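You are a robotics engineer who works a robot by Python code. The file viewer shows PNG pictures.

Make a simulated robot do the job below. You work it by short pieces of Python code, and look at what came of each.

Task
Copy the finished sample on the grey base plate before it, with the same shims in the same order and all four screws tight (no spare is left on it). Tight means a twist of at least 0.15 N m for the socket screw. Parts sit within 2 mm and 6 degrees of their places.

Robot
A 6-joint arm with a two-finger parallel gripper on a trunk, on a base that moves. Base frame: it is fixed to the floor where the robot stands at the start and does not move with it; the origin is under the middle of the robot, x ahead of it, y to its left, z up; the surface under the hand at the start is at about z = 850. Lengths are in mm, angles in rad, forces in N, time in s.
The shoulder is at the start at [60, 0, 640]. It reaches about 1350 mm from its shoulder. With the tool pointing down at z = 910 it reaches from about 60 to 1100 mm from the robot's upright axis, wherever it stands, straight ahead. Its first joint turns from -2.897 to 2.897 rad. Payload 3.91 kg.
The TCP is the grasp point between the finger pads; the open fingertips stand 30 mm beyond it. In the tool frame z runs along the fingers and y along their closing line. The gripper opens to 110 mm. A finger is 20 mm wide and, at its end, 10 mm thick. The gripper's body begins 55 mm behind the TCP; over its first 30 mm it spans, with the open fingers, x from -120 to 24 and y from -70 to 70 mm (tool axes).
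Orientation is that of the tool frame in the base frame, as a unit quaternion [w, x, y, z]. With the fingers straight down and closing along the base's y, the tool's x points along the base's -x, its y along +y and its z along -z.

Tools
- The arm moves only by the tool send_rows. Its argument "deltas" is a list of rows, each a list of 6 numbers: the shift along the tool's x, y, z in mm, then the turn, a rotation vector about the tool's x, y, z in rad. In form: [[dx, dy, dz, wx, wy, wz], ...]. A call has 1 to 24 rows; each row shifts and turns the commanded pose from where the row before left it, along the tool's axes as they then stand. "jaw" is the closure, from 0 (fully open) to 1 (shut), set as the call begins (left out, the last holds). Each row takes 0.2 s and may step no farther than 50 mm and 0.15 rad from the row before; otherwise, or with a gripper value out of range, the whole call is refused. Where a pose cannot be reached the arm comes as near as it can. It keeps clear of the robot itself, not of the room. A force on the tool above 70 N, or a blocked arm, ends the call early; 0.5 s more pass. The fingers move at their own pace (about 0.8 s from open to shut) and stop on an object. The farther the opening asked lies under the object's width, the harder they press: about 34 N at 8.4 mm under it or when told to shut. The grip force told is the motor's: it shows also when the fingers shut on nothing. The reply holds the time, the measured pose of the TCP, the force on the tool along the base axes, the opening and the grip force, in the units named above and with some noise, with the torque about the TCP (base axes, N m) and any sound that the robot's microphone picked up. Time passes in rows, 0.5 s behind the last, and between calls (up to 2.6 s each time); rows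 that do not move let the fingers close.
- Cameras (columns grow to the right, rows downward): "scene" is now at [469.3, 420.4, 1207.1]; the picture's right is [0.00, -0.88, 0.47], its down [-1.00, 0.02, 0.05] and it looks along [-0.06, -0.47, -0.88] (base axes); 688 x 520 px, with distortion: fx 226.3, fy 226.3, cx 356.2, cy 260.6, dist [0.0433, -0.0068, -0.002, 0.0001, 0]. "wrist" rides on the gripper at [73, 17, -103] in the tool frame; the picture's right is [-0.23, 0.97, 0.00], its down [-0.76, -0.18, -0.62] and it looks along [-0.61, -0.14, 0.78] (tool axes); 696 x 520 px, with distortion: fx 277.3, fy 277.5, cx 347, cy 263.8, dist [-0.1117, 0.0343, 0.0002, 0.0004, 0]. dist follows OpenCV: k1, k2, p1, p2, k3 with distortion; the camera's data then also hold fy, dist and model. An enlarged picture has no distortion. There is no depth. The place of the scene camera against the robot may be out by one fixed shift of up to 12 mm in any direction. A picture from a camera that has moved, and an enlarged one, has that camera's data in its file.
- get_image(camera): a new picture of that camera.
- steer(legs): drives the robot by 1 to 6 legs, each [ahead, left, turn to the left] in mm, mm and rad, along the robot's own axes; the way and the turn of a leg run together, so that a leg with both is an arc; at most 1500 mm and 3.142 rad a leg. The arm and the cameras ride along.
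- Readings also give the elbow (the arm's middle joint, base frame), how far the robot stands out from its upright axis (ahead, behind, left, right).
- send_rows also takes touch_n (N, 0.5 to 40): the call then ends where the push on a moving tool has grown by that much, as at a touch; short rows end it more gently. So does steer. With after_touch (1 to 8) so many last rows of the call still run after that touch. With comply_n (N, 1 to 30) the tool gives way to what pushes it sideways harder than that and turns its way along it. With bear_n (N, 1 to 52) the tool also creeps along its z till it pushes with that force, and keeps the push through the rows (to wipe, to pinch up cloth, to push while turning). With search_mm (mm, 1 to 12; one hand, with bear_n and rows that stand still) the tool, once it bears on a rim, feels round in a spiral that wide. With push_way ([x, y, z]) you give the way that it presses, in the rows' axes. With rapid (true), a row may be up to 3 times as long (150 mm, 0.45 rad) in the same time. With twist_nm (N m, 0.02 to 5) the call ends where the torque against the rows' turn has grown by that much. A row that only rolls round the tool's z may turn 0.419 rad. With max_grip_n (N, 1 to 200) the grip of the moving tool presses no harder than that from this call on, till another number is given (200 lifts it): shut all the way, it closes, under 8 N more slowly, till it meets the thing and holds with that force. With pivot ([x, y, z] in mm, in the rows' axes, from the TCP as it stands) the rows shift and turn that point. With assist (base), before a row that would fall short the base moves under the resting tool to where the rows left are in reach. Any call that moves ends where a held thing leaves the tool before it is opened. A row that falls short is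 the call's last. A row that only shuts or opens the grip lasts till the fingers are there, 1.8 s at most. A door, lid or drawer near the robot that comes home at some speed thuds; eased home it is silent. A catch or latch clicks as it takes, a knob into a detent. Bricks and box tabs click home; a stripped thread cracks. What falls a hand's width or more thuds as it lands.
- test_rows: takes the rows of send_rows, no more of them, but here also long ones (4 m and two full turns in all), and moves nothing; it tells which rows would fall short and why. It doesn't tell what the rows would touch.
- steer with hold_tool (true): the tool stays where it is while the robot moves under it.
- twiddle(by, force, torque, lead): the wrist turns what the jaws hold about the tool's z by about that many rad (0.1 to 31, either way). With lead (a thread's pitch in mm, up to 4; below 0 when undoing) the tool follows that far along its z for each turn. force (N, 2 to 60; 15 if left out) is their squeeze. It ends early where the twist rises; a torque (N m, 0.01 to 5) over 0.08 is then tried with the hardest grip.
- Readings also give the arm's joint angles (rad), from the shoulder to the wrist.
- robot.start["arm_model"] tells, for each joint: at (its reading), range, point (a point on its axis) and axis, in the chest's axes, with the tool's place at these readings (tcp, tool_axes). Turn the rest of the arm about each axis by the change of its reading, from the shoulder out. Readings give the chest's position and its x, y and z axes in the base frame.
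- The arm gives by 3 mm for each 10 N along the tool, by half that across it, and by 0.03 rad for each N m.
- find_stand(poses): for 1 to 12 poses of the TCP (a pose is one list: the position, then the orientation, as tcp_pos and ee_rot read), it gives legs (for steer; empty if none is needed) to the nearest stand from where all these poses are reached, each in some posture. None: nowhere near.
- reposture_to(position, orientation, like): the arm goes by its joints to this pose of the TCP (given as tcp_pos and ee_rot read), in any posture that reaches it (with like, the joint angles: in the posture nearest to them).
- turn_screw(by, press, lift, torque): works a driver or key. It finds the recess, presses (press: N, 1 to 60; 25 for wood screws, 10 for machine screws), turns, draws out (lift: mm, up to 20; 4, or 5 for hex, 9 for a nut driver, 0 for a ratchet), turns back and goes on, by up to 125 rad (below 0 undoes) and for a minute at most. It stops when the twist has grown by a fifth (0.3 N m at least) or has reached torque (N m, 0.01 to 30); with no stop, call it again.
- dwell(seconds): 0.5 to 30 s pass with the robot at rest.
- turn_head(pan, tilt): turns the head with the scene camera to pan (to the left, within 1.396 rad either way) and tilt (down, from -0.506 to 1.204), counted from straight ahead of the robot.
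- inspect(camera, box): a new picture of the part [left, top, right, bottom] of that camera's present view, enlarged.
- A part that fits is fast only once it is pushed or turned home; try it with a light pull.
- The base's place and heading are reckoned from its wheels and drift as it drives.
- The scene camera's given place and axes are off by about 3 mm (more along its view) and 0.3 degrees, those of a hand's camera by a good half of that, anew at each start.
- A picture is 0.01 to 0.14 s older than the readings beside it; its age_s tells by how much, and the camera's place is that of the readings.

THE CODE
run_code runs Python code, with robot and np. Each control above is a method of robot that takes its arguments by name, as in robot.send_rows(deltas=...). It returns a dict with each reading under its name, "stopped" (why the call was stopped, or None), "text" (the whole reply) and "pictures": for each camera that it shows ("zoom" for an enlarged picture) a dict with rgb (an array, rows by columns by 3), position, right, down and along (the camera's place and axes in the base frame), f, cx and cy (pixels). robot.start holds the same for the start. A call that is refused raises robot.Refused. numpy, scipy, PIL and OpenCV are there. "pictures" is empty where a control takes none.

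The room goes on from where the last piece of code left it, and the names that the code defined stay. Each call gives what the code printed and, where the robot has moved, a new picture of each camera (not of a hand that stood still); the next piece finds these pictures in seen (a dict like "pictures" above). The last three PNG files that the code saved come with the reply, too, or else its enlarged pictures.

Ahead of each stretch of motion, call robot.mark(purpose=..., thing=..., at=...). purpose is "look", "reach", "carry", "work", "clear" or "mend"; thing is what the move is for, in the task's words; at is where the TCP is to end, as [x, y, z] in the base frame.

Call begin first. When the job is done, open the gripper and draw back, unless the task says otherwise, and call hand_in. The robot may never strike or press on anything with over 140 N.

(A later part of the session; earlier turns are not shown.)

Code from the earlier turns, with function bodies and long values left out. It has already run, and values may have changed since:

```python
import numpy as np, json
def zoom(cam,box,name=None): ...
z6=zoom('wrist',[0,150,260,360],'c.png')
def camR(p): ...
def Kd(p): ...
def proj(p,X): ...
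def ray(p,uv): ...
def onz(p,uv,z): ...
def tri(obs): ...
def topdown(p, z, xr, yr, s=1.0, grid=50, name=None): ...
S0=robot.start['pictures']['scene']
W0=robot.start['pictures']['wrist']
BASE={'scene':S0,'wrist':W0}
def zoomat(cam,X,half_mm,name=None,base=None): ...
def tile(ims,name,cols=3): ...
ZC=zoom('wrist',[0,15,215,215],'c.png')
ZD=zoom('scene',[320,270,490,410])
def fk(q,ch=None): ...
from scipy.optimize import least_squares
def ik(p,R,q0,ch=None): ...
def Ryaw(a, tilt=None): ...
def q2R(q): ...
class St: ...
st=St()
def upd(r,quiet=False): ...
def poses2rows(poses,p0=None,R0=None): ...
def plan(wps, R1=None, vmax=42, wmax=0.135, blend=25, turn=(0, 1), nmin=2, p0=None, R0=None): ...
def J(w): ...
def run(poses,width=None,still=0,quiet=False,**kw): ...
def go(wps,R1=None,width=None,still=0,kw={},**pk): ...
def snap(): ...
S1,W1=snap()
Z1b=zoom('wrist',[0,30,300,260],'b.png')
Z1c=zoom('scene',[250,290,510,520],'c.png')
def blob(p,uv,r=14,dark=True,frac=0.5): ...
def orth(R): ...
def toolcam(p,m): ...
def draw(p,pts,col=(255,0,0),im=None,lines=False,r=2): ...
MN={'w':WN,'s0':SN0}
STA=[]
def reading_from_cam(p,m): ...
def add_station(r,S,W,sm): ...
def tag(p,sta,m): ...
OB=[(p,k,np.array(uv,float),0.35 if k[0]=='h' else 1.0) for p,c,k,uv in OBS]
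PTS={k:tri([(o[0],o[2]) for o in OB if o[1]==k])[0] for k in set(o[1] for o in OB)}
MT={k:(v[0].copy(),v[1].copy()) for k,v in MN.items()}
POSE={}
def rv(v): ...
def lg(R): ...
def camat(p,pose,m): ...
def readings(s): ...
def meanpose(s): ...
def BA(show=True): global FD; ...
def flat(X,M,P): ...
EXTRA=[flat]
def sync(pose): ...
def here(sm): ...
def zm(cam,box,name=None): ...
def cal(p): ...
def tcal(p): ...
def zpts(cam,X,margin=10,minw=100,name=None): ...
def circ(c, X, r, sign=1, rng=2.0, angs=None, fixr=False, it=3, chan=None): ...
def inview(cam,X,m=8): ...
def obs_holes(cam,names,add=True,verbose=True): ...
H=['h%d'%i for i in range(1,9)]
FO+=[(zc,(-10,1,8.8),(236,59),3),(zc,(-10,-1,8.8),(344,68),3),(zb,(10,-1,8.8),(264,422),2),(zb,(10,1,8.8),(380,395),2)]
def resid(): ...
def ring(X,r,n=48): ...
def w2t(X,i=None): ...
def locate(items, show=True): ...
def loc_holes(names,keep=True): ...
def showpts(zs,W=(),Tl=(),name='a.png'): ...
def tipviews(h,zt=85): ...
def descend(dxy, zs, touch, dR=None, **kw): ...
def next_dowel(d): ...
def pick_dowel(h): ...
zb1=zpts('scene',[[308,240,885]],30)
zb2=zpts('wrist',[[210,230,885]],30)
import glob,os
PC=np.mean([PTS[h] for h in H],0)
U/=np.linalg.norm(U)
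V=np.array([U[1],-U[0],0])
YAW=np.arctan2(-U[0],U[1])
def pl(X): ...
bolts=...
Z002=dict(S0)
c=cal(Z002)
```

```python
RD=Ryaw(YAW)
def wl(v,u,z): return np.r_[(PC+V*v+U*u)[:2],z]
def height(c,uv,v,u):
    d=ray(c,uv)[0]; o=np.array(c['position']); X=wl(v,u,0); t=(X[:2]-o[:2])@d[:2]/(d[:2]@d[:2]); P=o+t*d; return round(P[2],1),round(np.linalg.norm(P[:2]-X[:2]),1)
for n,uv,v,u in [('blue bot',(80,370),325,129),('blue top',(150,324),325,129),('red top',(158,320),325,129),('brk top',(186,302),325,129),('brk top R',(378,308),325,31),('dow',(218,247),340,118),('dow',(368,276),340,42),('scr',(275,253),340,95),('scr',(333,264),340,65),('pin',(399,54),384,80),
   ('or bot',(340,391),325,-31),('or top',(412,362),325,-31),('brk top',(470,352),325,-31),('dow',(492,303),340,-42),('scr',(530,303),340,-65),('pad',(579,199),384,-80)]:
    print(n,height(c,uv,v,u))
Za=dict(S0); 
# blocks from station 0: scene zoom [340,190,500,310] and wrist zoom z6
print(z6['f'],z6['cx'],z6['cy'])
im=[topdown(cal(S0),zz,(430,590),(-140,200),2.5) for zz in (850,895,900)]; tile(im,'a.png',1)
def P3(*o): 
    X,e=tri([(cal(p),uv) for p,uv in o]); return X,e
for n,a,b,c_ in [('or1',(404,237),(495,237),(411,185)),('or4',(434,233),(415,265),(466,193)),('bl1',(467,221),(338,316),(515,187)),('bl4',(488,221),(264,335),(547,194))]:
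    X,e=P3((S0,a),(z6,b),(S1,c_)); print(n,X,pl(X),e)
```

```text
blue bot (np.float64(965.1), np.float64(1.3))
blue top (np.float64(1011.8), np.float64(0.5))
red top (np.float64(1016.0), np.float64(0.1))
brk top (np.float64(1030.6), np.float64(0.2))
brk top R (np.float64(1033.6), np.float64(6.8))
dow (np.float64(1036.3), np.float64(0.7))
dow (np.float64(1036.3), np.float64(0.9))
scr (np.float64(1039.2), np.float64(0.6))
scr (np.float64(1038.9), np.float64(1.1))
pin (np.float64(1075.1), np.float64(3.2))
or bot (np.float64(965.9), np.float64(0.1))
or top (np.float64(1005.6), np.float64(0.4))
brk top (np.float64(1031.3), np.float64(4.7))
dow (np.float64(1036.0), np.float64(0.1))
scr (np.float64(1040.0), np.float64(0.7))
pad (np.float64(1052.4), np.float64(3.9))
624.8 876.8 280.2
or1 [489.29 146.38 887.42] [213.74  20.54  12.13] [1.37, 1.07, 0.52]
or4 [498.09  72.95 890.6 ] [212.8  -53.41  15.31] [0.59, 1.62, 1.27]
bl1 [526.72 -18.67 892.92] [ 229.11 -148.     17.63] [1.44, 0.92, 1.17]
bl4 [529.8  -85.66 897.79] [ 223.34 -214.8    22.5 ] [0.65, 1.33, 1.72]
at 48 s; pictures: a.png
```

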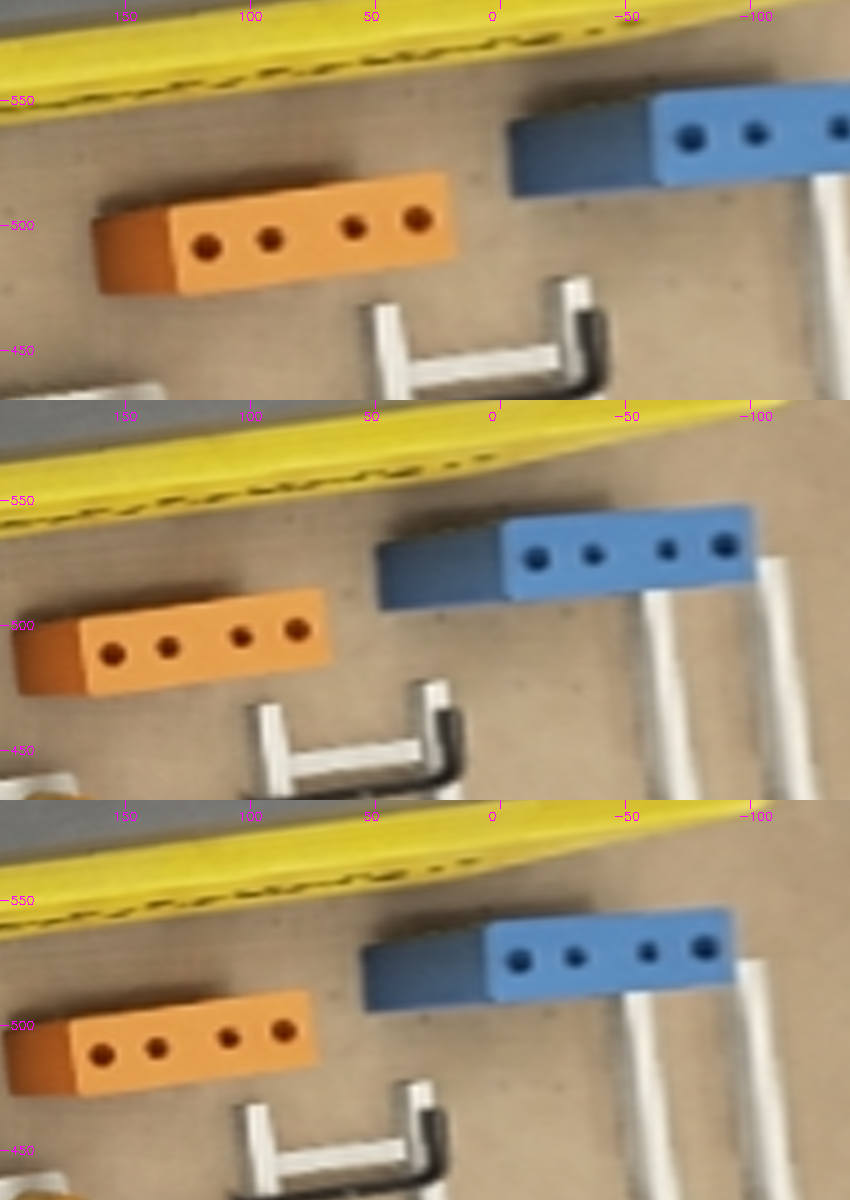

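```python
t=tcal(W0)
def onx(c,uv,x):
    d=ray(c,uv); o=np.array(c['position']); return o+d*((x-o[0])/d[:,0])[:,None]
print(onx(t,[(147,328),(556,263),(107,390),(614,330),(102,399),(610,342),(15,519),(695,425),(597,280),(585,259)],24))
print(onz(t,[(147,328),(556,263)],-55))
for uv in [(308,213),(497,191),(497,186),(305,148),(343,188),(505,181)]:
    print(uv,[pl(onz(cal(S0),uv,z))[:2] for z in (850,940,965)])
def armclear(p,R,q=None):
    q,e=ik(np.array(p,float),R,st.q if q is None else q); P=fk(q)[2]
    # least distance of the upper arm's axis to the table's front edge (top at 850)
    ts=np.linspace(0,1,60)[:,None]; A=P[1]*(1-ts)+P[3]*ts; v=pl(A)[:,0]; dv=VE-v; dz=np.maximum(0,np.maximum(A[:,2]-850,810-A[:,2]))
    return np.round(q,2),round(e,1),round(np.hypot(dv,dz).min(),1)
E=onz(cal(S0),[(330,437),(548,318),(220,502)],850); print(E,pl(E)); VE=pl(E)[:,0].min()
for p,y in [((529,-52,905),-1.5),((493,112,905),-1.45),((627,-298,880),0),((488,-372,880),0),((650,-170,880),0),((198,452,880),0)]:
    print(p,armclear(p,Ryaw(y)))
```

```text
[[ 24.   -53.26 -56.35]
 [ 24.    54.17 -56.45]
 [ 24.   -52.79 -74.88]
 [ 24.    53.74 -75.26]
 [ 24.   -52.44 -77.04]
 [ 24.    51.59 -77.38]
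 [ 24.   -51.52 -95.82]
 [ 24.    52.28 -89.96]
 [ 24.    58.78 -63.4 ]
 [ 24.    60.59 -56.78]]
[[ 22.65 -55.28 -55.  ]
 [ 22.56  55.35 -55.  ]]
(308, 213) [array([271.  , 179.93]), array([260.73, 208.46]), array([257.88, 216.38])]
(497, 191) [array([ 295.73, -333.54]), array([ 279.3 , -177.17]), array([ 274.73, -133.73])]
(497, 186) [array([ 308.33, -334.09]), array([ 288.76, -177.58]), array([ 283.33, -134.11])]
(305, 148) [array([370.06, 169.9 ]), array([335.13, 200.92]), array([325.42, 209.54])]
(343, 188) [array([309.62, 112.07]), array([289.73, 157.49]), array([284.21, 170.11])]
(505, 181) [array([ 320.64, -369.88]), array([ 298.01, -204.46]), array([ 291.72, -158.51])]
[[ 137.56  275.06  850.  ]
 [ 237.7  -497.39  850.  ]
 [ 114.65  438.26  850.  ]] [[-117.98  194.42  -25.29]
 [-120.43 -584.49  -25.29]
 [-119.2   359.22  -25.29]]
(529, -52, 905) (array([ 0.11, -0.19,  0.  ,  2.06, -0.  ,  1.26,  1.39]), np.float64(0.0), np.float64(128.1))
(493, 112, 905) (array([-0.25, -0.23,  0.  ,  2.1 , -0.  ,  1.27,  1.7 ]), np.float64(0.0), np.float64(134.9))
(627, -298, 880) (array([ 0.48,  0.11,  0.  ,  1.8 , -0.  ,  1.23, -0.48]), np.float64(0.0), np.float64(78.0))
(488, -372, 880) (array([ 0.71, -0.01,  0.  ,  1.94, -0.  ,  1.21, -0.71]), np.float64(0.0), np.float64(101.9))
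(650, -170, 880) (array([ 0.28,  0.06,  0.  ,  1.86, -0.  ,  1.22, -0.28]), np.float64(0.0), np.float64(82.7))
(198, 452, 880) (array([-1.27, -0.17,  0.  ,  2.1 , -0.  ,  1.22,  1.27]), np.float64(0.0), np.float64(117.6))
at 48 s; pictures: none, as the robot has not moved
```

```python
robot.mark(purpose='clear',thing='dowel',at=(st.cp+[0,0,50]).tolist())
run([],width=58,still=1,quiet=True)
T=np.array([529,-52.5,962.]); RB=Ryaw(0.066-np.pi/2)
robot.mark(purpose='reach',thing='blue block',at=[529,-52.5,907])
r=go([st.cp+[0,0,68],T+[0,0,45],T],RB,blend=[22,35],turn=(0.1,0.7))
here('s1')
```

```text
t 54.1 p [531.2 -53.1 960.7] err [ 2.2 -0.6 -1.3] rerr(mrad) [-1.37 -1.46 -3.79] F [-0.3, 0.1, -0.3] T [0.0, 0.01, 0.03] w 58.2 g 0.0 stop None
    ["joints allow a turn about the tool's z of: [1.571, -4.363]"]
station 11 [530.05 -53.57 960.93] off cmd [ 1.05 -1.07 -1.07] [ 0.09 -2.15 -2.81]
at 54 s; pictures: scene, wrist
```

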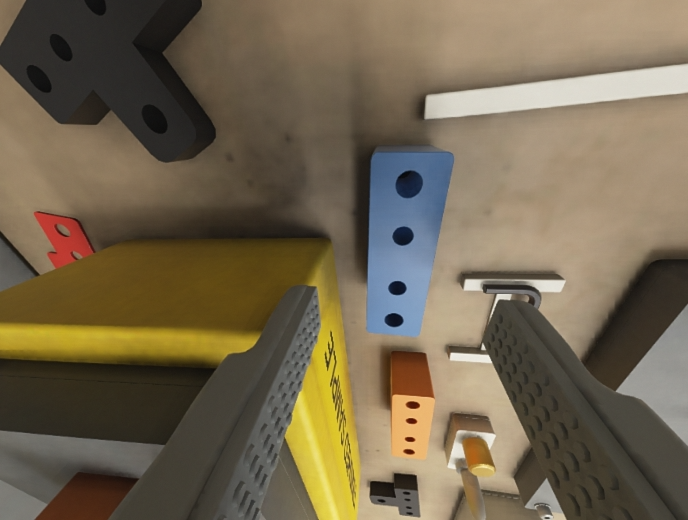

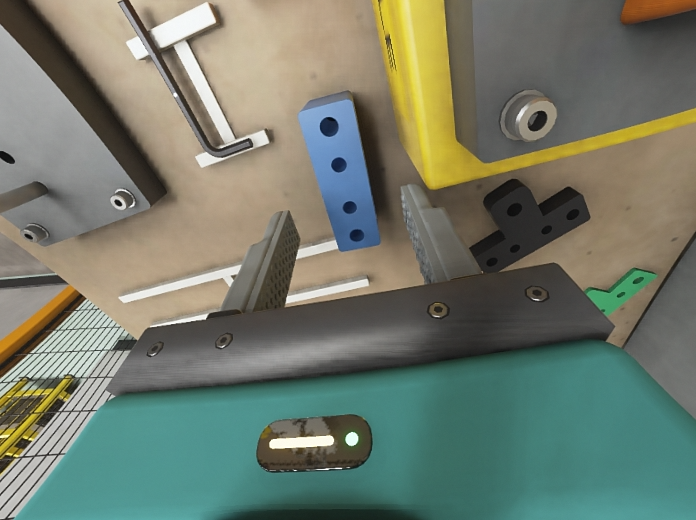

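```python
HU=np.array([38,15,-15,-38.]); HRAD=np.array([5.25,4.5,4.5,5.25])
def frame(a,tilt=(0,0)):
    # part axes: x to the back (away from the tab), y along the row, z up
    return rv([0,0,a])@rv([tilt[0],tilt[1],0])
def pholes(c,R): return np.array(c)+np.outer(HU,R[:,1])
def fitpart(c,a,cams=('scene','wrist'),use=None,sign=1,fixz=False,tilt=False,rng=2.5,chan=None,name='a.png',zs=None,verbose=True,it=2):
    c=np.array(c,float); x=np.r_[c,a,0,0]
    if zs is None: zs=[zpts(cam,np.r_[pholes(c,frame(a))+7,pholes(c,frame(a))-7],8) for cam in cams]
    for k in range(it):
        R=frame(x[3],x[4:]); obs=[]
        for zi,z in enumerate(zs):
            cz=cal(z); Hh,Ww=z['rgb'].shape[:2]
            for j,X in enumerate(pholes(x[:3],R)):
                if use is not None and j not in use[zi]: continue
                u=proj(cz,X)[0]
                if not(10<u[0]<Ww-10 and 10<u[1]<Hh-10): continue
                Y,r,e=circ(cz,X,HRAD[j],sign,rng if k==0 else 1.0,chan=chan)
                ok=e<.12 and abs(r-HRAD[j])<.45
                if verbose and k==it-1: print('  ',z['m'],j,(Y-X)[:2],'r %.2f e %.2f'%(r,e),'' if ok else 'REJ')
                if ok: obs.append((cz,j,proj(cz,Y)[0]))
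        def f(y):
            P=pholes(y[:3],frame(y[3],y[4:])); r=[(proj(cz,P[j])[0]-uv)/.5 for cz,j,uv in obs]
            return np.concatenate(r+[[(y[2]-c[2])/(.01 if fixz else 5),y[4]/1e-4,y[5]/1e-4]+[(y[3]-a)/.2,(y[0]-c[0])/20,(y[1]-c[1])/20]] if not tilt else r+[[(y[2]-c[2])/5,y[4]/.05,y[5]/1e-4,(y[3]-a)/.2]])
        s=least_squares(f,x,loss='soft_l1',f_scale=2,x_scale=[1,1,1,.01,.01,.01]); x=s.x
    R=frame(x[3],x[4:]); ims=[]
    for z in zs:
        im=None
        for X,r in zip(pholes(x[:3],R),HRAD): im=draw(cal(z),ring(X,r),im=im,lines=True,col=(255,0,255))
        im=draw(cal(z),x[:3]+np.array([[16,50,0],[16,-50,0],[-16,-50,0],[-16,50,0],[16,50,0]])@R.T,im=im,lines=True,col=(255,0,255)); ims.append(im)
    if name: tile(ims,name,len(ims))
    print('part',x[:3],'yaw %.4f'%x[3],'tilt',x[4:]*1000,'n',len(obs),'rms %.2f'%np.sqrt(np.mean(s.fun[:2*len(obs)]**2)))
    return x[:3],x[3],R
S,W=BASE['scene'],BASE['wrist']
A=P3((S,(409,184)),(W,(357,235)))[0]; B=P3((S,(394,320)),(W,(329,126)))[0]; print(A,B)
cB,aB,_=fitpart((A+B)/2,np.arctan2(A[0]-B[0],B[1]-A[1]))
print('bracket',P3((S,(154,118)),(W,(514,209))),P3((S,(39,79)),(W,(573,215))),P3((S,(61,46)),(W,(546,229))))
print('red',onz(cal(S),[(63,230),(77,255),(35,212),(77,220),(48,253)],852))
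Z11=dict(red=zm('scene',[0,190,130,288],'b.png'),brk_s=zm('scene',[0,0,230,174]),brk_w=zm('wrist',[460,165,610,278]),ws=zm('wrist',[440,90,696,330],'c.png'),S=S,W=W)
```

```text
[532.24 -90.   895.2 ] [526.97 -14.46 894.99]
   s1 0 [ 2.44 -0.33] r 5.30 e 0.04 
   s1 1 [ 1.78 -0.05] r 4.70 e 0.02 
   s1 2 [0.8  0.32] r 4.73 e 0.02 
   s1 3 [0.04 0.6 ] r 5.39 e 0.03 
   w 0 [-0.14 -0.12] r 5.42 e 0.03 
   w 1 [-0.85  0.02] r 4.73 e 0.02 
   w 2 [-1.79  0.21] r 4.71 e 0.03 
   w 3 [-0.99  0.48] r 5.41 e 0.15 REJ
part [529.78 -52.63 895.74] yaw 0.1012 tilt [-0.01 -0.  ] n 7 rms 10.54
bracket (array([ 660.4 , -103.48,  867.37]), [0.99, 0.99]) (array([ 711.81, -114.86,  868.91]), [0.1, 0.1]) (array([ 693.45, -127.56,  867.37]), [0.78, 0.78])
red [[779.4  -22.96 852.  ]
 [781.25  -1.11 852.  ]
 [792.81 -35.38 852.  ]
 [762.71 -32.88 852.  ]
 [806.32   0.38 852.  ]]
at 54 s; pictures: a.png, b.png, c.png
```

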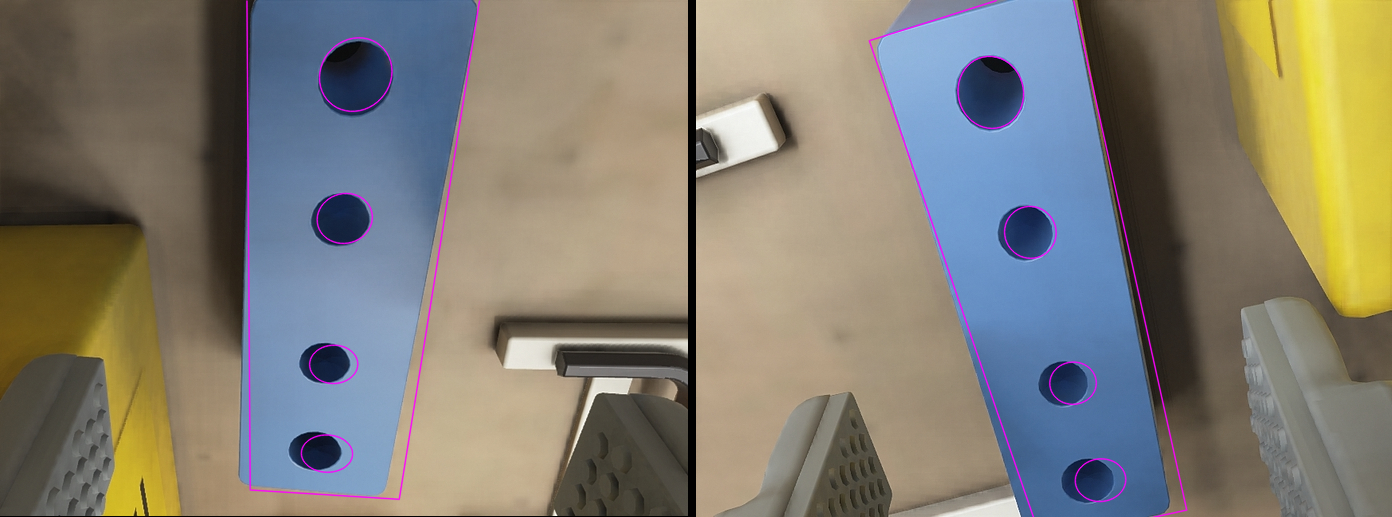

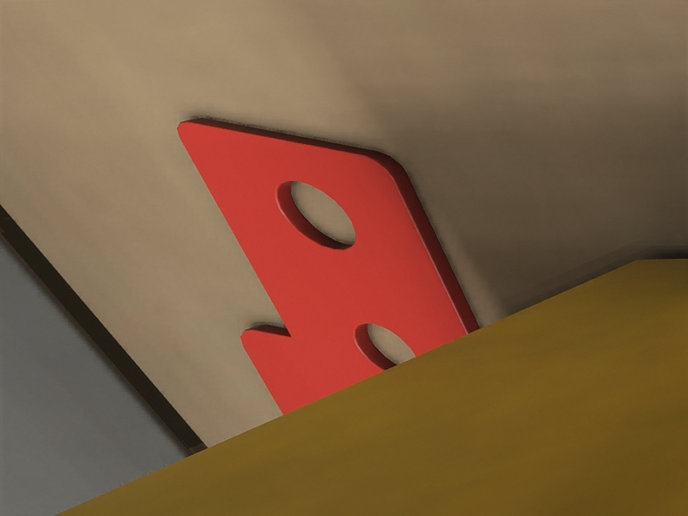

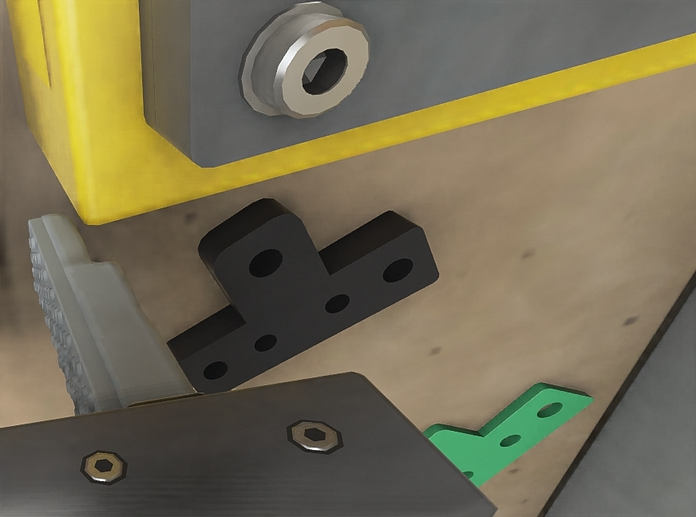

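```python
print([l[0]['head pan, tilt'] for l in st.log[-8:]])
for i in range(4,12):
    s=STA[i]; P=meanpose(s); Sx=s['cams'][1][1]; print(i,P[1].T@(Sx['position']-P[0]),lg(MN['s1'][1].T@camR(Sx)@P[1])*1000)
print(P3((S,(409,184)),(W,(357,235))),P3((S,(394,320)),(W,(329,126))))
def fingers(z,w):
    im=None
    for s in(-1,1):
        y=s*(w/2+FD[0]); im=draw(tcal(z),[[10,y,0],[10,y,30],[-10,y,30],[-10,y,0]],im=im,lines=True)
    return im
za=zm('scene',[270,250,560,400]); zb=zm('wrist',[250,165,450,290])
tile([fingers(za,58.2),fingers(zb,58.2)],'a.png',2);
```

```text
[[0.117, 0.522], [0.117, 0.522], [0.117, 0.522], [0.117, 0.522], [0.117, 0.522], [0.117, 0.522], [0.117, 0.522], [0.117, 0.522]]
4 [-55.6   11.87 -29.79] [ 1.04 -0.64 -0.22]
5 [-56.11  12.39 -29.85] [ 0.26 -0.33 -0.31]
6 [-55.63  12.2  -29.4 ] [-0.69  0.63 -0.09]
7 [-56.14  12.21 -29.86] [-0.27  0.29  0.34]
8 [-55.83  11.96 -29.56] [1.19 0.02 0.12]
9 [-55.04  12.87 -30.36] [-0.64  0.69  0.27]
10 [-55.54  12.68 -29.8 ] [-0.38  0.14 -0.01]
11 [-55.79  11.92 -29.64] [-0.3   0.12  0.18]
(array([532.24, -90.  , 895.2 ]), [1.1, 1.1]) (array([526.97, -14.46, 894.99]), [1.16, 1.16])
at 54 s; pictures: a.png
```

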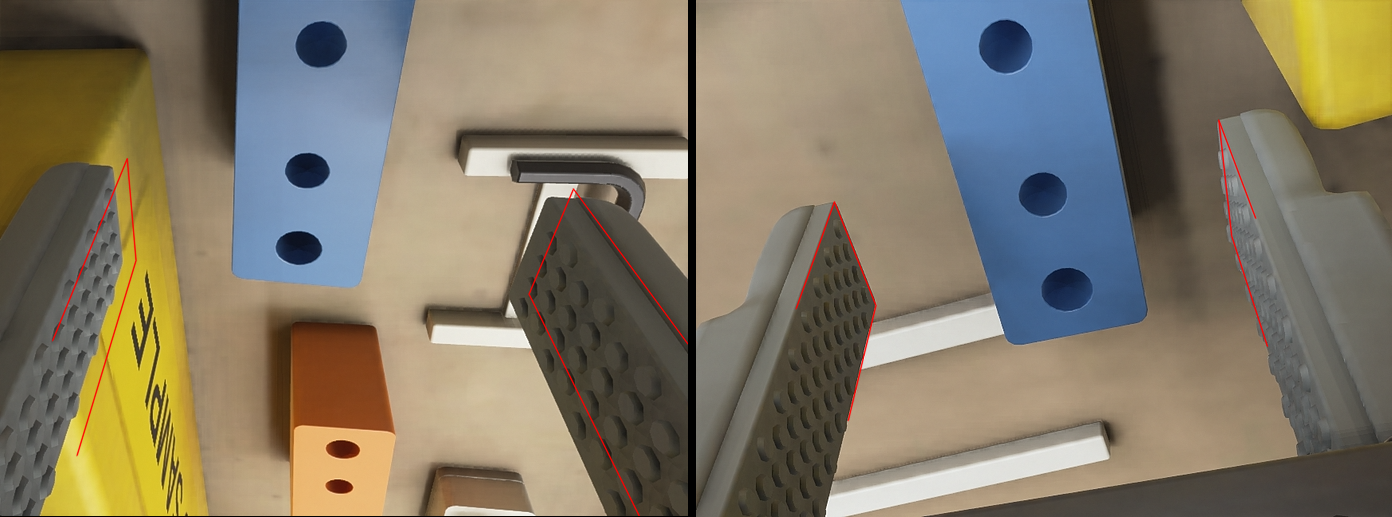

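```python
SH=np.zeros(3)
def camat(p,pose,m,sh=None):
    d=dict(p); d['position']=pose[0]+pose[1]@m[0]+(0 if p['m']=='w' else (SH if sh is None else sh)); d['right'],d['down'],d['along']=m[1]@pose[1].T; return d
def tcal(p,M=None,P=None,sh=None):
    m=(M or MT)[p['m']]; R=(P or POSE)[p['sta']][1]
    return toolcam(p,(m[0]+(0 if p['m']=='w' else R.T@(SH if sh is None else sh)),m[1]))
from scipy.sparse import lil_matrix
def BA(show=True):
    global FD,SH
    ms=list(MN); ks=sorted(set(o[1] for o in OB)); ss=sorted(set(o[0]['sta'] for o in OB)|set(o[0]['sta'] for o in FO))
    mp={s:meanpose(STA[s]) for s in ss}; groups={}
    for o in OB: groups.setdefault(id(o[0]),[]).append(o)
    def unpack(x):
        i=0; M={}; P={}; X={}
        for m in ms: M[m]=(MN[m][0]+x[i:i+3],MN[m][1]@rv(x[i+3:i+6]/1000)); i+=6
        for s in ss: P[s]=(mp[s][0]+x[i:i+3],rv(x[i+3:i+6]/1000)@mp[s][1]); i+=6
        for k in ks: X[k]=PTS[k]+x[i:i+3]; i+=3
        return M,P,X,x[i:]
    def f(x):
        M,P,X,e=unpack(x); r=[]; i=0
        for m in ms: r+=[x[i:i+3]/(2. if m=='w' else 3.),x[i+3:i+6]/(3 if m=='w' else 6)]; i+=6
        for s in ss: r+=[x[i:i+3]/.45,x[i+3:i+6]/.8]; i+=6
        for g in groups.values():
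            p=g[0][0]; d=proj(camat(p,P[p['sta']],M[p['m']],e[3:]),[X[o[1]] for o in g])-np.array([o[2] for o in g])
            r.append((d/np.array([o[3] for o in g])[:,None]).ravel())
        for p,(fx,sg,w),uv,sig in FO:
            r.append((proj(tcal(p,M,P,e[3:]),[[fx+np.sign(fx)*e[1],sg*(w/2+e[0]),30+e[2]]])[0]-uv)/sig)
        r.append([(e[0]-.5)/1,e[1]/.5,e[2]/.3]); r.append(e[3:]/6)
        for ex in EXTRA: r.append(np.atleast_1d(ex(X,M,P)))
        return np.concatenate(r)
    n=6*len(ms)+6*len(ss)+3*len(ks)+6
    s=least_squares(f,np.zeros(n),max_nfev=6); s=least_squares(f,s.x,loss='soft_l1',f_scale=2.,max_nfev=8); M,P,X,e=unpack(s.x)
    MT.update(M); POSE.update(P); PTS.update(X); FD=e[:3]; SH=e[3:]
    if show:
        C=np.sqrt(np.diag(np.linalg.inv(s.jac.T@s.jac))); print('cost',s.cost,'n',len(s.fun),'finger, shift',e,C[-6:])
        for j,m in enumerate(ms): print(m,s.x[6*j:6*j+6],'+-',C[6*j:6*j+6])
        for j,q in enumerate(ss): print('sta',q,s.x[6*len(ms)+6*j:6*len(ms)+6*j+6])
HRAD=np.array([5.4,4.72,4.72,5.4])
P0=pholes((A+B)/2,frame(0.07))
for cam in('scene','wrist'):
    z=zpts(cam,np.r_[P0+7,P0-7],8)
    for j in range(4):
        Y,r_,e=circ(cal(z),P0[j],HRAD[j],1,3,it=4); print(cam,j,Y,r_,e); PTS['B%d'%j]=P0[j].copy()
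        if e<.1: OB.append((z,'B%d'%j,proj(cal(z),Y)[0],.4))
FO+=[(za,(-10,1,58.2),(112,166),3),(za,(-10,-1,58.2),(551,198),3),(za,(10,-1,58.2),(510,303),3),(zb,(10,-1,58.2),(835-696,202),1.5),(zb,(10,1,58.2),(1218-696,120),1.5)]
import time; t0=time.time(); BA(); print(time.time()-t0); resid()
print([PTS['B%d'%j] for j in range(4)],PTS['h1'],PTS['h8'])
tile([fingers(za,58.2),fingers(zb,58.2)],'a.png',2);
```

```text
scene 0 [528.36 -14.51 895.1 ] 5.385567530360904 0.024931672510871146
scene 1 [529.9  -37.27 895.1 ] 4.732839626720418 0.023176496875626132
scene 2 [531.9  -66.95 895.1 ] 4.757921041977125 0.023190768833960096
scene 3 [533.43 -89.71 895.1 ] 5.426850346177553 0.03667068269350562
wrist 0 [525.74 -15.05 895.1 ] 5.439000837960451 0.02551521841788113
wrist 1 [527.31 -37.89 895.1 ] 4.74969123976559 0.02333385823572197
wrist 2 [529.35 -67.68 895.1 ] 4.73168881396951 0.02346803899592942
wrist 3 [530.91 -90.54 895.1 ] 5.403308364228507 0.035131012290548366
cost 30.066138994377383 n 386 finger, shift [ 0.97 -0.13 -0.01 -2.13  0.22  4.67] [0.08 0.12 0.3  0.18 0.21 1.97]
w [-2.66 -1.33 -0.54 -0.97  1.31  3.58] +- [0.27 0.13 0.42 0.6  1.81 0.99]
s0 [-1.51 -1.1   0.2  -5.12  1.13  0.09] +- [0.28 0.26 1.93 0.64 1.86 1.04]
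s1 [-1.73 -1.78  2.1  -4.65  1.27  3.12] +- [0.24 0.23 1.95 0.61 2.19 1.  ]
sta 0 [ 0.07 -0.15  0.14 -0.22  0.03  0.07]
sta 1 [ 0.29  0.04 -0.14 -0.08 -0.18  0.19]
sta 2 [ 0.09  0.1   0.05 -0.41 -0.07  0.04]
sta 3 [ 0.03  0.64 -0.02  0.08 -0.13  0.06]
sta 4 [-0.06 -0.38  0.18  0.67  0.09 -0.33]
sta 6 [-0.14 -0.17 -0.26 -0.7   0.12 -0.09]
sta 8 [ 0.06 -0.31 -0.14  0.91  0.06  0.19]
sta 10 [-0.33  0.3   0.19 -0.49  0.03  0.17]
sta 11 [ 0.  0. -0.  0.  0.  0.]
14.776078701019287
{(0, 's0'): (16, 0.3, 1.1), (0, 'w'): (16, 0.44, 1.53), (1, 'w'): (16, 0.32, 1.03), (1, 's0'): (8, 0.19, 0.39), (2, 'w'): (5, 0.15, 0.25), (2, 's0'): (6, 0.1, 0.23), (3, 'w'): (6, 0.15, 0.22), (3, 's0'): (2, 0.06, 0.08), (3, 's1'): (14, 0.35, 0.63), (4, 'w'): (5, 0.08, 0.13), (4, 's1'): (5, 0.07, 0.1), (6, 'w'): (6, 0.23, 0.33), (6, 's1'): (6, 0.16, 0.25), (8, 'w'): (5, 0.08, 0.15), (8, 's1'): (5, 0.11, 0.16), (10, 'w'): (4, 0.1, 0.19), (10, 's1'): (2, 0.07, 0.11), (11, 's1'): (4, 0.06, 0.14), (11, 'w'): (4, 0.05, 0.11)}
[[-0.5, -0.7], [-0.1, 0.1], [0.1, 1.3], [0.9, 0.6], [-0.2, 0.5], [0.1, -0.5], [-1.6, 0.5], [-1.8, -1.1], [-0.9, -0.6], [-1.5, 1.9], [-2.0, 1.2], [-2.5, -0.0], [-2.1, -3.3], [-1.0, 0.1], [0.4, 0.5]]
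[array([525.66, -15.35, 893.95]), array([527.24, -38.31, 893.94]), array([529.29, -68.28, 893.92]), array([530.85, -91.27, 893.92])] [264.8  215.21 875.4 ] [295.91 -18.66 875.37]
at 54 s; pictures: a.png
```

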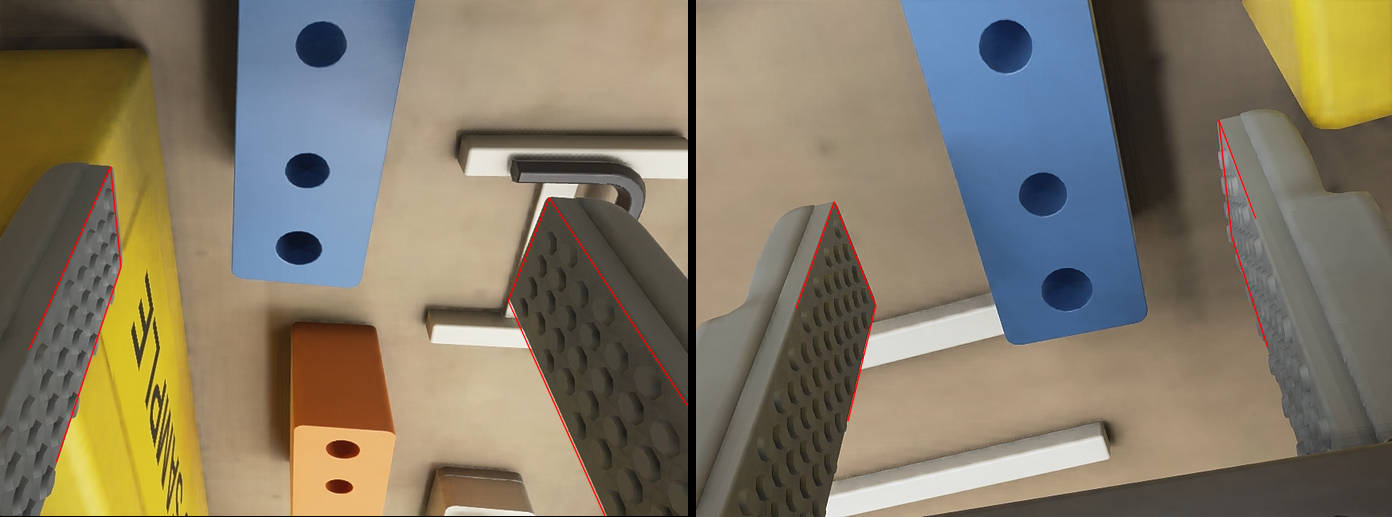

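```python
PC=np.mean([PTS[h] for h in H],0); U=PTS['h1']-PTS['h8']; U[2]=0; U/=np.linalg.norm(U); V=np.array([U[1],-U[0],0]); YAW=np.arctan2(-U[0],U[1]); RD=Ryaw(YAW)
def yawof(R): return np.arctan2(-R[0,1],R[1,1])
def trim(gain=1.0,yaw=True):
    # take the seen offset of place (and of yaw) into the command's book-keeping
    P=POSE[st.i]; st.cp=st.cp+gain*(P[0]-st.cp)
    if yaw: st.cR=rv([0,0,gain*lg(P[1]@st.cR.T)[2]])@st.cR
cB=np.mean([PTS['B%d'%j] for j in range(4)],0); d=PTS['B0']-PTS['B3']; aB=np.arctan2(-d[0],d[1]); print(cB,aB)
trim(.8); RB=Ryaw(aB-np.pi/2); T=np.r_[cB[:2],906]
robot.mark(purpose='reach',thing='blue block',at=T.tolist())
r=go([T+[0,0,30],T],RB,vmax=22,turn=(0,.5),width=50)
r=run([],width=0,still=2)
assert 26<r['width']<34
RS=Ryaw(YAW-np.pi/2); T=wl(0,80,1014)
robot.mark(purpose='carry',thing='blue block',at=wl(0,80,932).tolist())
r=go([st.cp+[0,0,60],wl(150,-100,1028),T+[0,0,14],T],RS,blend=[30,50,14],turn=(.2,.9))
here('s1')
```

```text
[528.26 -53.3  893.93] 0.06826916059538976
t 55.6 p [528.9 -53.7 906.8] err [ 0.64 -0.4   0.8 ] rerr(mrad) [ 0.    0.   -6.05] F [0.3, 0.0, 0.0] T [-0.01, 0.01, -0.01] w 50.3 g 0.1 stop None
    ["joints allow a turn about the tool's z of: [1.571, -4.363]"]
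t 56.6 p [528.4 -53.1 905.7] err [ 0.14  0.2  -0.3 ] rerr(mrad) [-0.1   2.83  1.06] F [0.6, 0.2, 0.5] T [0.17, 0.08, 0.01] w 31.3 g 34.1 stop None
    ['mean force: [-0.07, 0.26, 0.41]', "joints allow a turn about the tool's z of: [1.571, -4.363]"]
t 60.5 p [ 269.1  178.  1015.5] err [-0.71  0.43  1.5 ] rerr(mrad) [1.32 1.5  2.2 ] F [-0.1, 0.5, -2.9] T [0.0, 0.01, -0.01] w 31.2 g 34.2 stop None
    ["joints allow a turn about the tool's z of: [0.873, -5.061]"]
station 12 [ 269.11  178.01 1015.11] off cmd [-0.7   0.43  1.11] [ 0.74 -0.21  2.35]
at 61 s; pictures: scene, wrist
```

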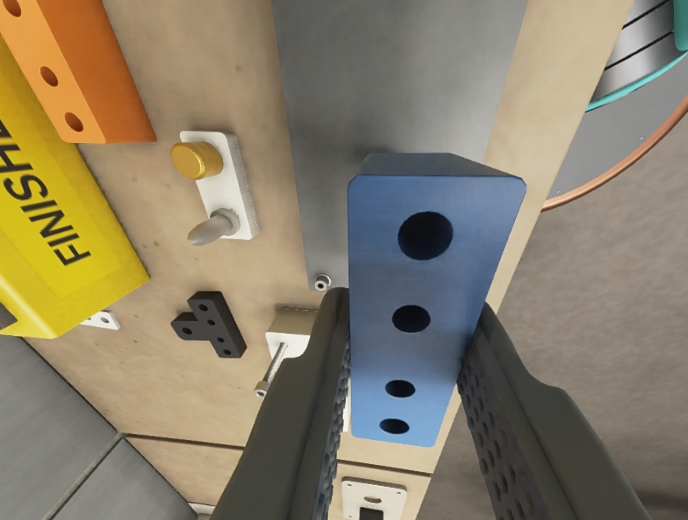

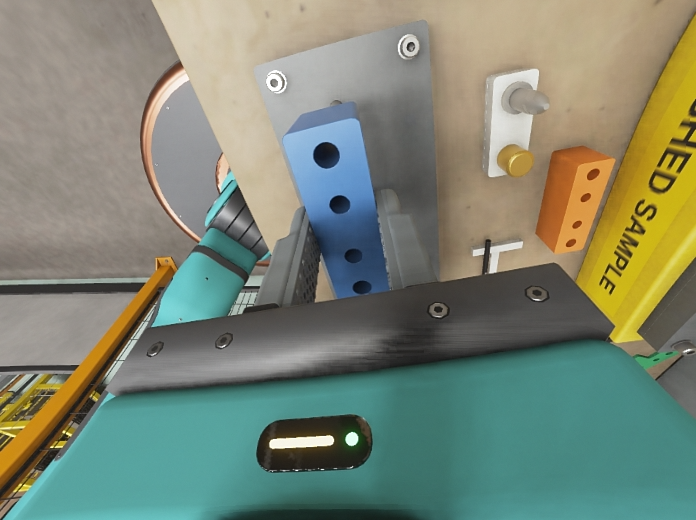

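```python
PTS.update(fl=np.array([221.6,237.7,885.]),bl=np.array([320.7,250.9,885.]),br=np.array([359.3,-38.6,885.]),fr=np.array([260.2,-51.8,885.]))
def obs_bolt(z,k,add=True,verbose=True,rng=1.5):
    c=cal(z); X,r_,e=circ(c,PTS[k],2.8,1,rng,it=4)
    if verbose: print(z['sta'],z['m'],k,X-PTS[k],'r %.2f e %.2f'%(r_,e))
    if add and e<.12 and abs(r_-2.8)<.5: OB.append((z,k,proj(c,X)[0],.5)); return True
    return False
for z,ks in((ZD,'fl bl'),(ZC,'fl bl'),(Z1b,'fl bl br'),(Z1c,'fl bl br fr'),(zb1,'bl'),(zb2,'fl')):
    for k in ks.split(): obs_bolt(z,k)
zz=[zpts('wrist',[PTS['fl']],20),zpts('wrist',[PTS['bl']],20),zpts('scene',[PTS['bl']],20)]
for z,k in zip(zz,('fl','bl','bl')): obs_bolt(z,k)
tile([draw(cal(z),ring(PTS[k],2.8),lines=True) for z,k in zip(zz,('fl','bl','bl'))],'b.png',3);
```

```text
0 s0 fl [-0.05  0.1   0.  ] r 2.77 e 0.07
0 s0 bl [-0.07 -0.02  0.  ] r 2.79 e 0.04
0 w fl [0.01 0.07 0.  ] r 2.92 e 0.05
0 w bl [-0.05 -0.    0.  ] r 2.90 e 0.06
1 w fl [-0.02 -0.03  0.  ] r 2.92 e 0.03
1 w bl [-0.11 -0.07  0.  ] r 2.94 e 0.05
1 w br [-0.37  0.16  0.  ] r 2.81 e 0.16
1 s0 fl [-0.05  0.13  0.  ] r 2.87 e 0.05
1 s0 bl [-0.08  0.05  0.  ] r 2.89 e 0.04
1 s0 br [-0.12  0.27  0.  ] r 2.57 e 0.22
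1 s0 fr [0.07 0.56 0.  ] r 2.67 e 0.14
10 s1 bl [-0.11 -0.03  0.  ] r 3.00 e 0.02
10 w fl [-0.16 -0.01  0.  ] r 2.97 e 0.02
12 w fl [-1.15  0.58  0.  ] r 2.96 e 0.02
12 w bl [-1.38  0.48  0.  ] r 2.97 e 0.02
12 s1 bl [-1.46 -0.3   0.  ] r 2.87 e 0.05
at 61 s; pictures: none, as the robot has not moved
```

```python
BA(); resid(); print(PTS['fl'],PTS['bl'])
PC=np.mean([PTS[h] for h in H],0); U=PTS['h1']-PTS['h8']; U[2]=0; U/=np.linalg.norm(U); V=np.array([U[1],-U[0],0]); YAW=np.arctan2(-U[0],U[1]); print(PC,YAW,pl(PTS['fl']),pl(PTS['bl']))
P=POSE[st.i]; print(P[0],lg(P[1]@RS.T)*1000)
c,a,R=fitpart(P[0]+[0,0,-12],YAW,tilt=True)
print('offset to station',pl(c)[:2]-[0,80],'yaw',(a-YAW)*1000,'tool',w2t(c))
```

```text
cost 35.040993311392434 n 418 finger, shift [ 0.97 -0.14 -0.01 -2.05  0.3   4.69] [0.08 0.12 0.3  0.1  0.11 1.97]
w [-2.75 -1.33 -0.61 -0.8   0.66  3.68] +- [0.25 0.13 0.41 0.59 1.63 0.97]
s0 [-1.45 -1.15  0.26 -4.98  0.68  0.16] +- [0.25 0.19 1.92 0.63 1.71 1.02]
s1 [-1.74 -1.83  2.17 -4.46  0.1   3.22] +- [0.23 0.15 1.94 0.61 1.93 0.98]
sta 0 [ 0.05 -0.1   0.09 -0.25  0.07  0.1 ]
sta 1 [ 0.19  0.1  -0.21 -0.14 -0.21  0.21]
sta 2 [-0.05  0.16 -0.   -0.4  -0.06  0.06]
sta 3 [-0.05  0.71 -0.1   0.05 -0.12  0.03]
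sta 4 [-0.17 -0.31  0.13  0.58  0.13 -0.35]
sta 6 [-0.23 -0.1  -0.31 -0.72  0.13 -0.12]
sta 8 [-0.04 -0.24 -0.19  0.88  0.07  0.16]
sta 10 [-0.41  0.37  0.16 -0.51  0.11  0.11]
sta 11 [ 0.   -0.   -0.   -0.    0.03 -0.  ]
sta 12 [ 0.95 -0.49  0.47 -0.07 -0.38  0.08]
{(0, 's0'): (18, 0.28, 1.1), (0, 'w'): (18, 0.42, 1.55), (1, 'w'): (18, 0.31, 1.02), (1, 's0'): (10, 0.2, 0.37), (2, 'w'): (5, 0.16, 0.27), (2, 's0'): (6, 0.11, 0.24), (3, 'w'): (6, 0.17, 0.24), (3, 's0'): (2, 0.06, 0.09), (3, 's1'): (14, 0.36, 0.63), (4, 'w'): (5, 0.1, 0.12), (4, 's1'): (5, 0.09, 0.13), (6, 'w'): (6, 0.22, 0.31), (6, 's1'): (6, 0.15, 0.25), (8, 'w'): (5, 0.08, 0.16), (8, 's1'): (5, 0.11, 0.17), (10, 'w'): (5, 0.13, 0.2), (10, 's1'): (3, 0.07, 0.11), (11, 's1'): (4, 0.09, 0.19), (11, 'w'): (4, 0.09, 0.15), (12, 'w'): (2, 0.14, 0.17), (12, 's1'): (1, 0.29, 0.29)}
[[-0.7, -0.7], [-0.3, 0.1], [-0.1, 1.2], [0.8, 0.7], [-0.3, 0.5], [0.0, -0.5], [-1.4, 0.8], [-1.6, -0.8], [-1.1, -0.5], [-1.8, 2.0], [-1.7, 0.5], [-1.9, -0.7], [-1.6, -4.0], [-1.1, 0.1], [0.2, 0.5]]
[221.33 237.81 884.9 ] [320.46 250.97 884.84]
[280.22  98.36 875.34] 0.13232696070295843 [-39.97 145.99   9.56] [ 60.02 145.96   9.5 ]
[ 270.06  177.52 1015.58] [ 0.67 -0.59  2.44]
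   s1 0 [-0.01  0.01] r 5.39 e 0.04 
   s1 1 [0.   0.01] r 4.74 e 0.04 
   s1 2 [-0.01  0.03] r 4.82 e 0.02 
   s1 3 [-0.01 -0.03] r 5.49 e 0.03 
   w 0 [-0.01  0.  ] r 5.44 e 0.02 
   w 1 [0.   0.02] r 4.73 e 0.02 
   w 2 [0.02 0.03] r 4.71 e 0.02 
   w 3 [ 0.03 -0.03] r 5.40 e 0.04 
part [ 269.92  177.69 1003.31] yaw 0.1352 tilt [ 1.31 -0.  ] n 8 rms 0.24
offset to station [ 0.26 -0.01] yaw 2.840340874366354 tool [ 0.18 -0.12 12.28]
at 61 s; pictures: a.png
```

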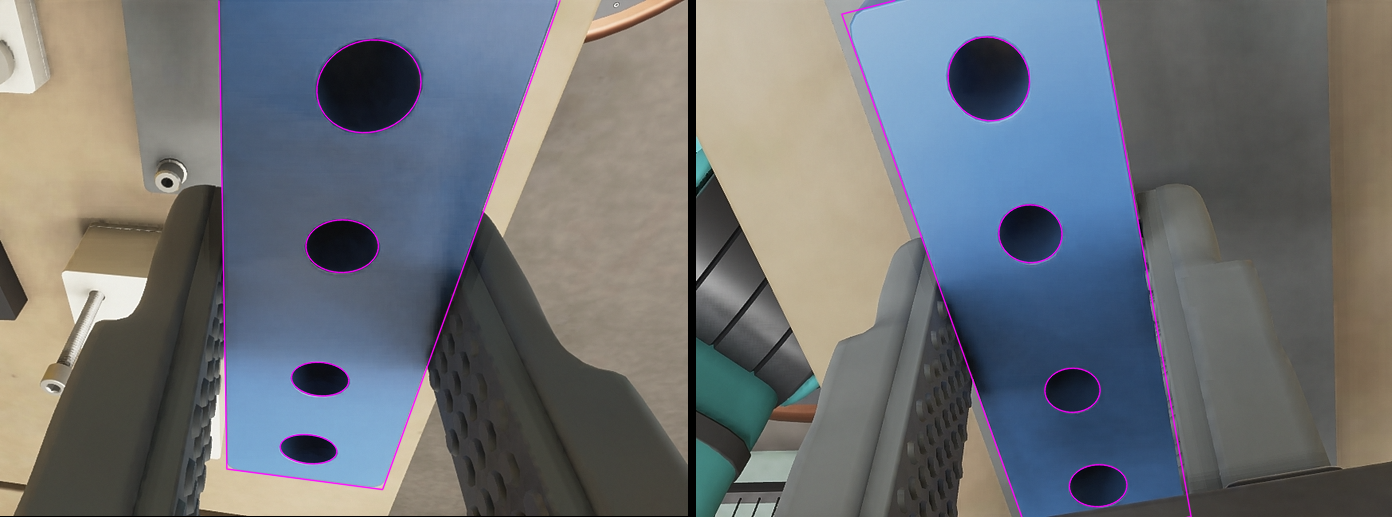

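```python
r=descend((-V*0.2)[:2],list(np.arange(5,81,5))+[83,85,87],9,dR=rv([0,0,-.002]))
```

```text
t 65.0 p [269.3 177.4 933.1] err [-0.31 -0.15  6.1 ] rerr(mrad) [2.82 0.18 4.2 ] F [0.0, 1.1, -2.8] T [0.08, 0.01, -0.02] w 31.2 g 34.2 stop stopped in row 19: the force on the tool changed by as much as was asked; the commanded pose now lies on the row's line, as far along as the tool got
    ["joints allow a turn about the tool's z of: [0.873, -5.061]", "stopped in row 19: the force on the tool changed by as much as was asked; the commanded pose now lies on the row's line, as far along as the tool got"]
at 65 s; pictures: scene, wrist
```

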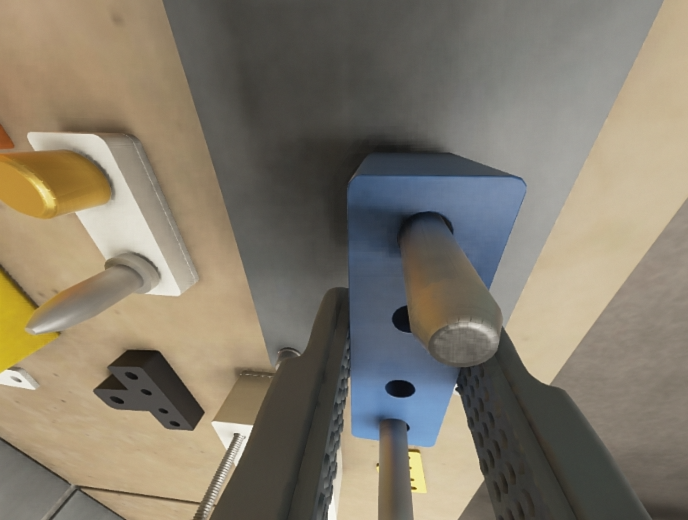

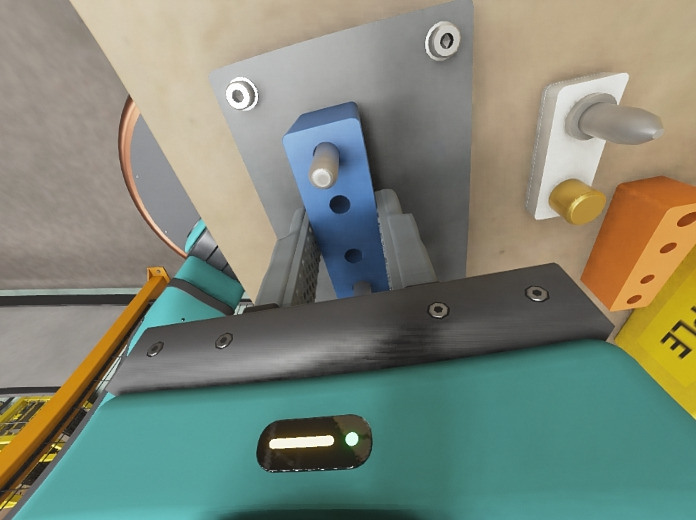

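```python
def loc_bolts(spec,holes=(),keep=False):
    n0=len(OB)
    for cam,k in spec:
        if inview(cam,PTS[k],12): obs_bolt(zpts(cam,[PTS[k]],20),k,verbose=False,rng=2.0)
    if holes: obs_holes('wrist',holes,verbose=False); obs_holes('scene',holes,verbose=False)
    new=OB[n0:]; locate([(p,PTS[k],uv,s) for p,k,uv,s in new])
    if not keep: del OB[n0:]
here('s1'); loc_bolts([('wrist','fl'),('wrist','bl')])
S,W=BASE['scene'],BASE['wrist']
Z13=dict(pw=zm('wrist',[515,60,690,240],'b.png'),ps=zm('scene',[0,115,220,350],'c.png'),brk=zm('scene',[85,335,215,440]))
S12,W12=STA[12]['cams'][1][1],STA[12]['cams'][0][1]
print(P3((W,(685,220)),(W12,(593,175))),P3((W,(633,300)),(W12,(571,243)),(S12,(13,6))) )
print(onz(cal(W),[(685,220),(633,300)],889.3),onz(cal(W12),[(593,175),(571,243)],889.3))
tile([Z13['brk']['rgb']],'a.png',1);
```

```text
station 13 [269.27 177.03 932.97] off cmd [-0.34 -0.52 -0.13] [2.16 0.11 4.72]
located [269.62 176.81 932.65] off cmd [ 0.01 -0.73 -0.45] [ 1.91 -0.08  4.46] n 2 rms 0.03
(array([491.4 , 147.58, 886.08]), [0.29, 0.29]) (array([467.67,  98.79, 913.13]), [3.18, 6.26, 3.5])
[[486.66 149.49 889.3 ]
 [497.97  73.62 889.3 ]] [[488.55 149.25 889.3 ]
 [498.51  74.42 889.3 ]]
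at 65 s; pictures: b.png, c.png, a.png
```

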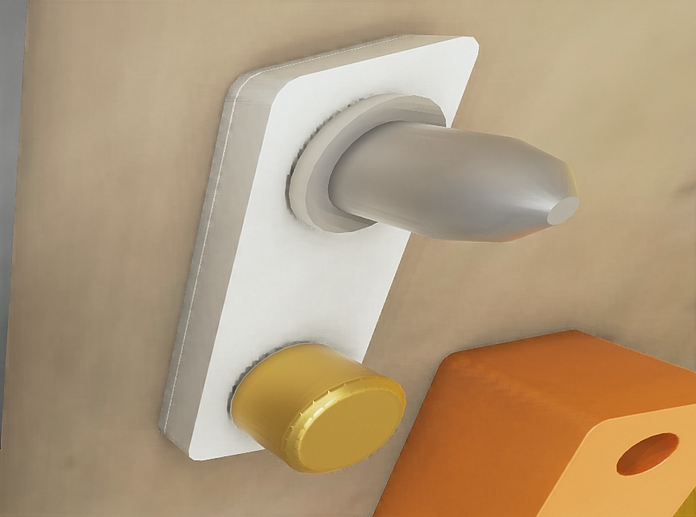

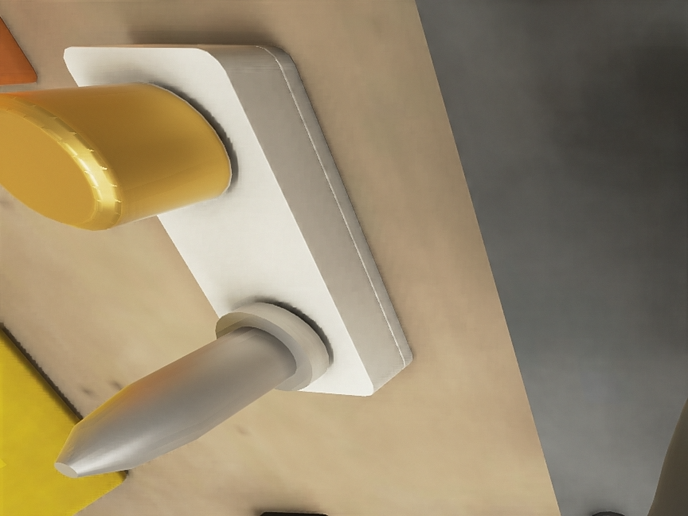

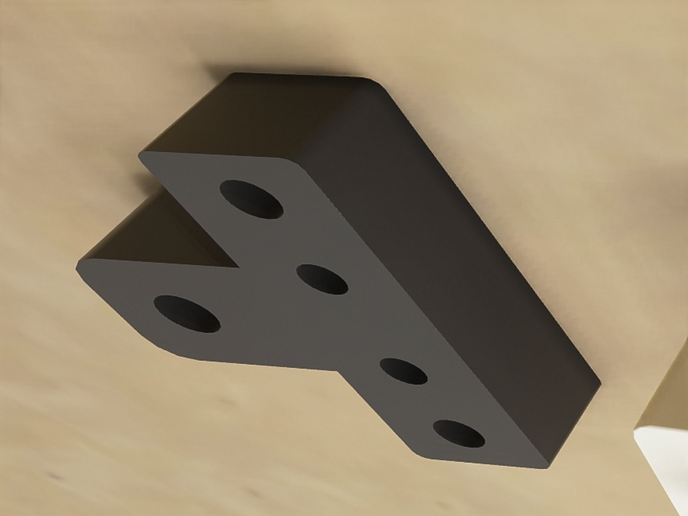

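```python
robot.mark(purpose='clear',thing='blue block',at=(st.cp+[0,0,50]).tolist())
run([],width=52,still=1,quiet=True)
T=np.array([493.5,112,901.5]); RO=Ryaw(0.128-np.pi/2)
robot.mark(purpose='reach',thing='orange block',at=T.tolist())
r=go([st.cp+[0,0,55],T+[0,0,75],T],RO,blend=[20,30])
here('s1')
c,a,R=fitpart([493.5,112,889.3],0.128,rng=3); print(w2t(c),(a-(yawof(POSE[st.i][1])+np.pi/2))*1000)
```

```text
t 68.9 p [493.3 111.2 903.6] err [-0.2 -0.8  2.1] rerr(mrad) [ 1.5  -1.32 -0.69] F [0.9, 0.0, 0.6] T [0.02, -0.02, -0.02] w 52.4 g 0.0 stop None
    ["joints allow a turn about the tool's z of: [1.222, -4.712]"]
station 14 [492.74 111.69 903.24] off cmd [-0.76 -0.31  1.74] [ 0.23 -1.91 -0.77]
   s1 0 [0.02 0.04] r 5.40 e 0.06 
   s1 1 [0.03 0.  ] r 4.73 e 0.04 
   s1 2 [0.02 0.02] r 4.81 e 0.02 
   s1 3 [ 0.   -0.01] r 5.51 e 0.02 
   w 0 [-0.02 -0.01] r 5.46 e 0.02 
   w 1 [-0.01 -0.  ] r 4.76 e 0.02 
   w 2 [-0.01  0.03] r 4.72 e 0.04 
   w 3 [-0.04  0.  ] r 5.39 e 0.04 
part [492.57 112.33 889.24] yaw 0.1340 tilt [ 0. -0.] n 8 rms 0.24
[ 0.66 -0.11 13.99] 6.823434184097449
at 69 s; pictures: scene, wrist, a.png
```

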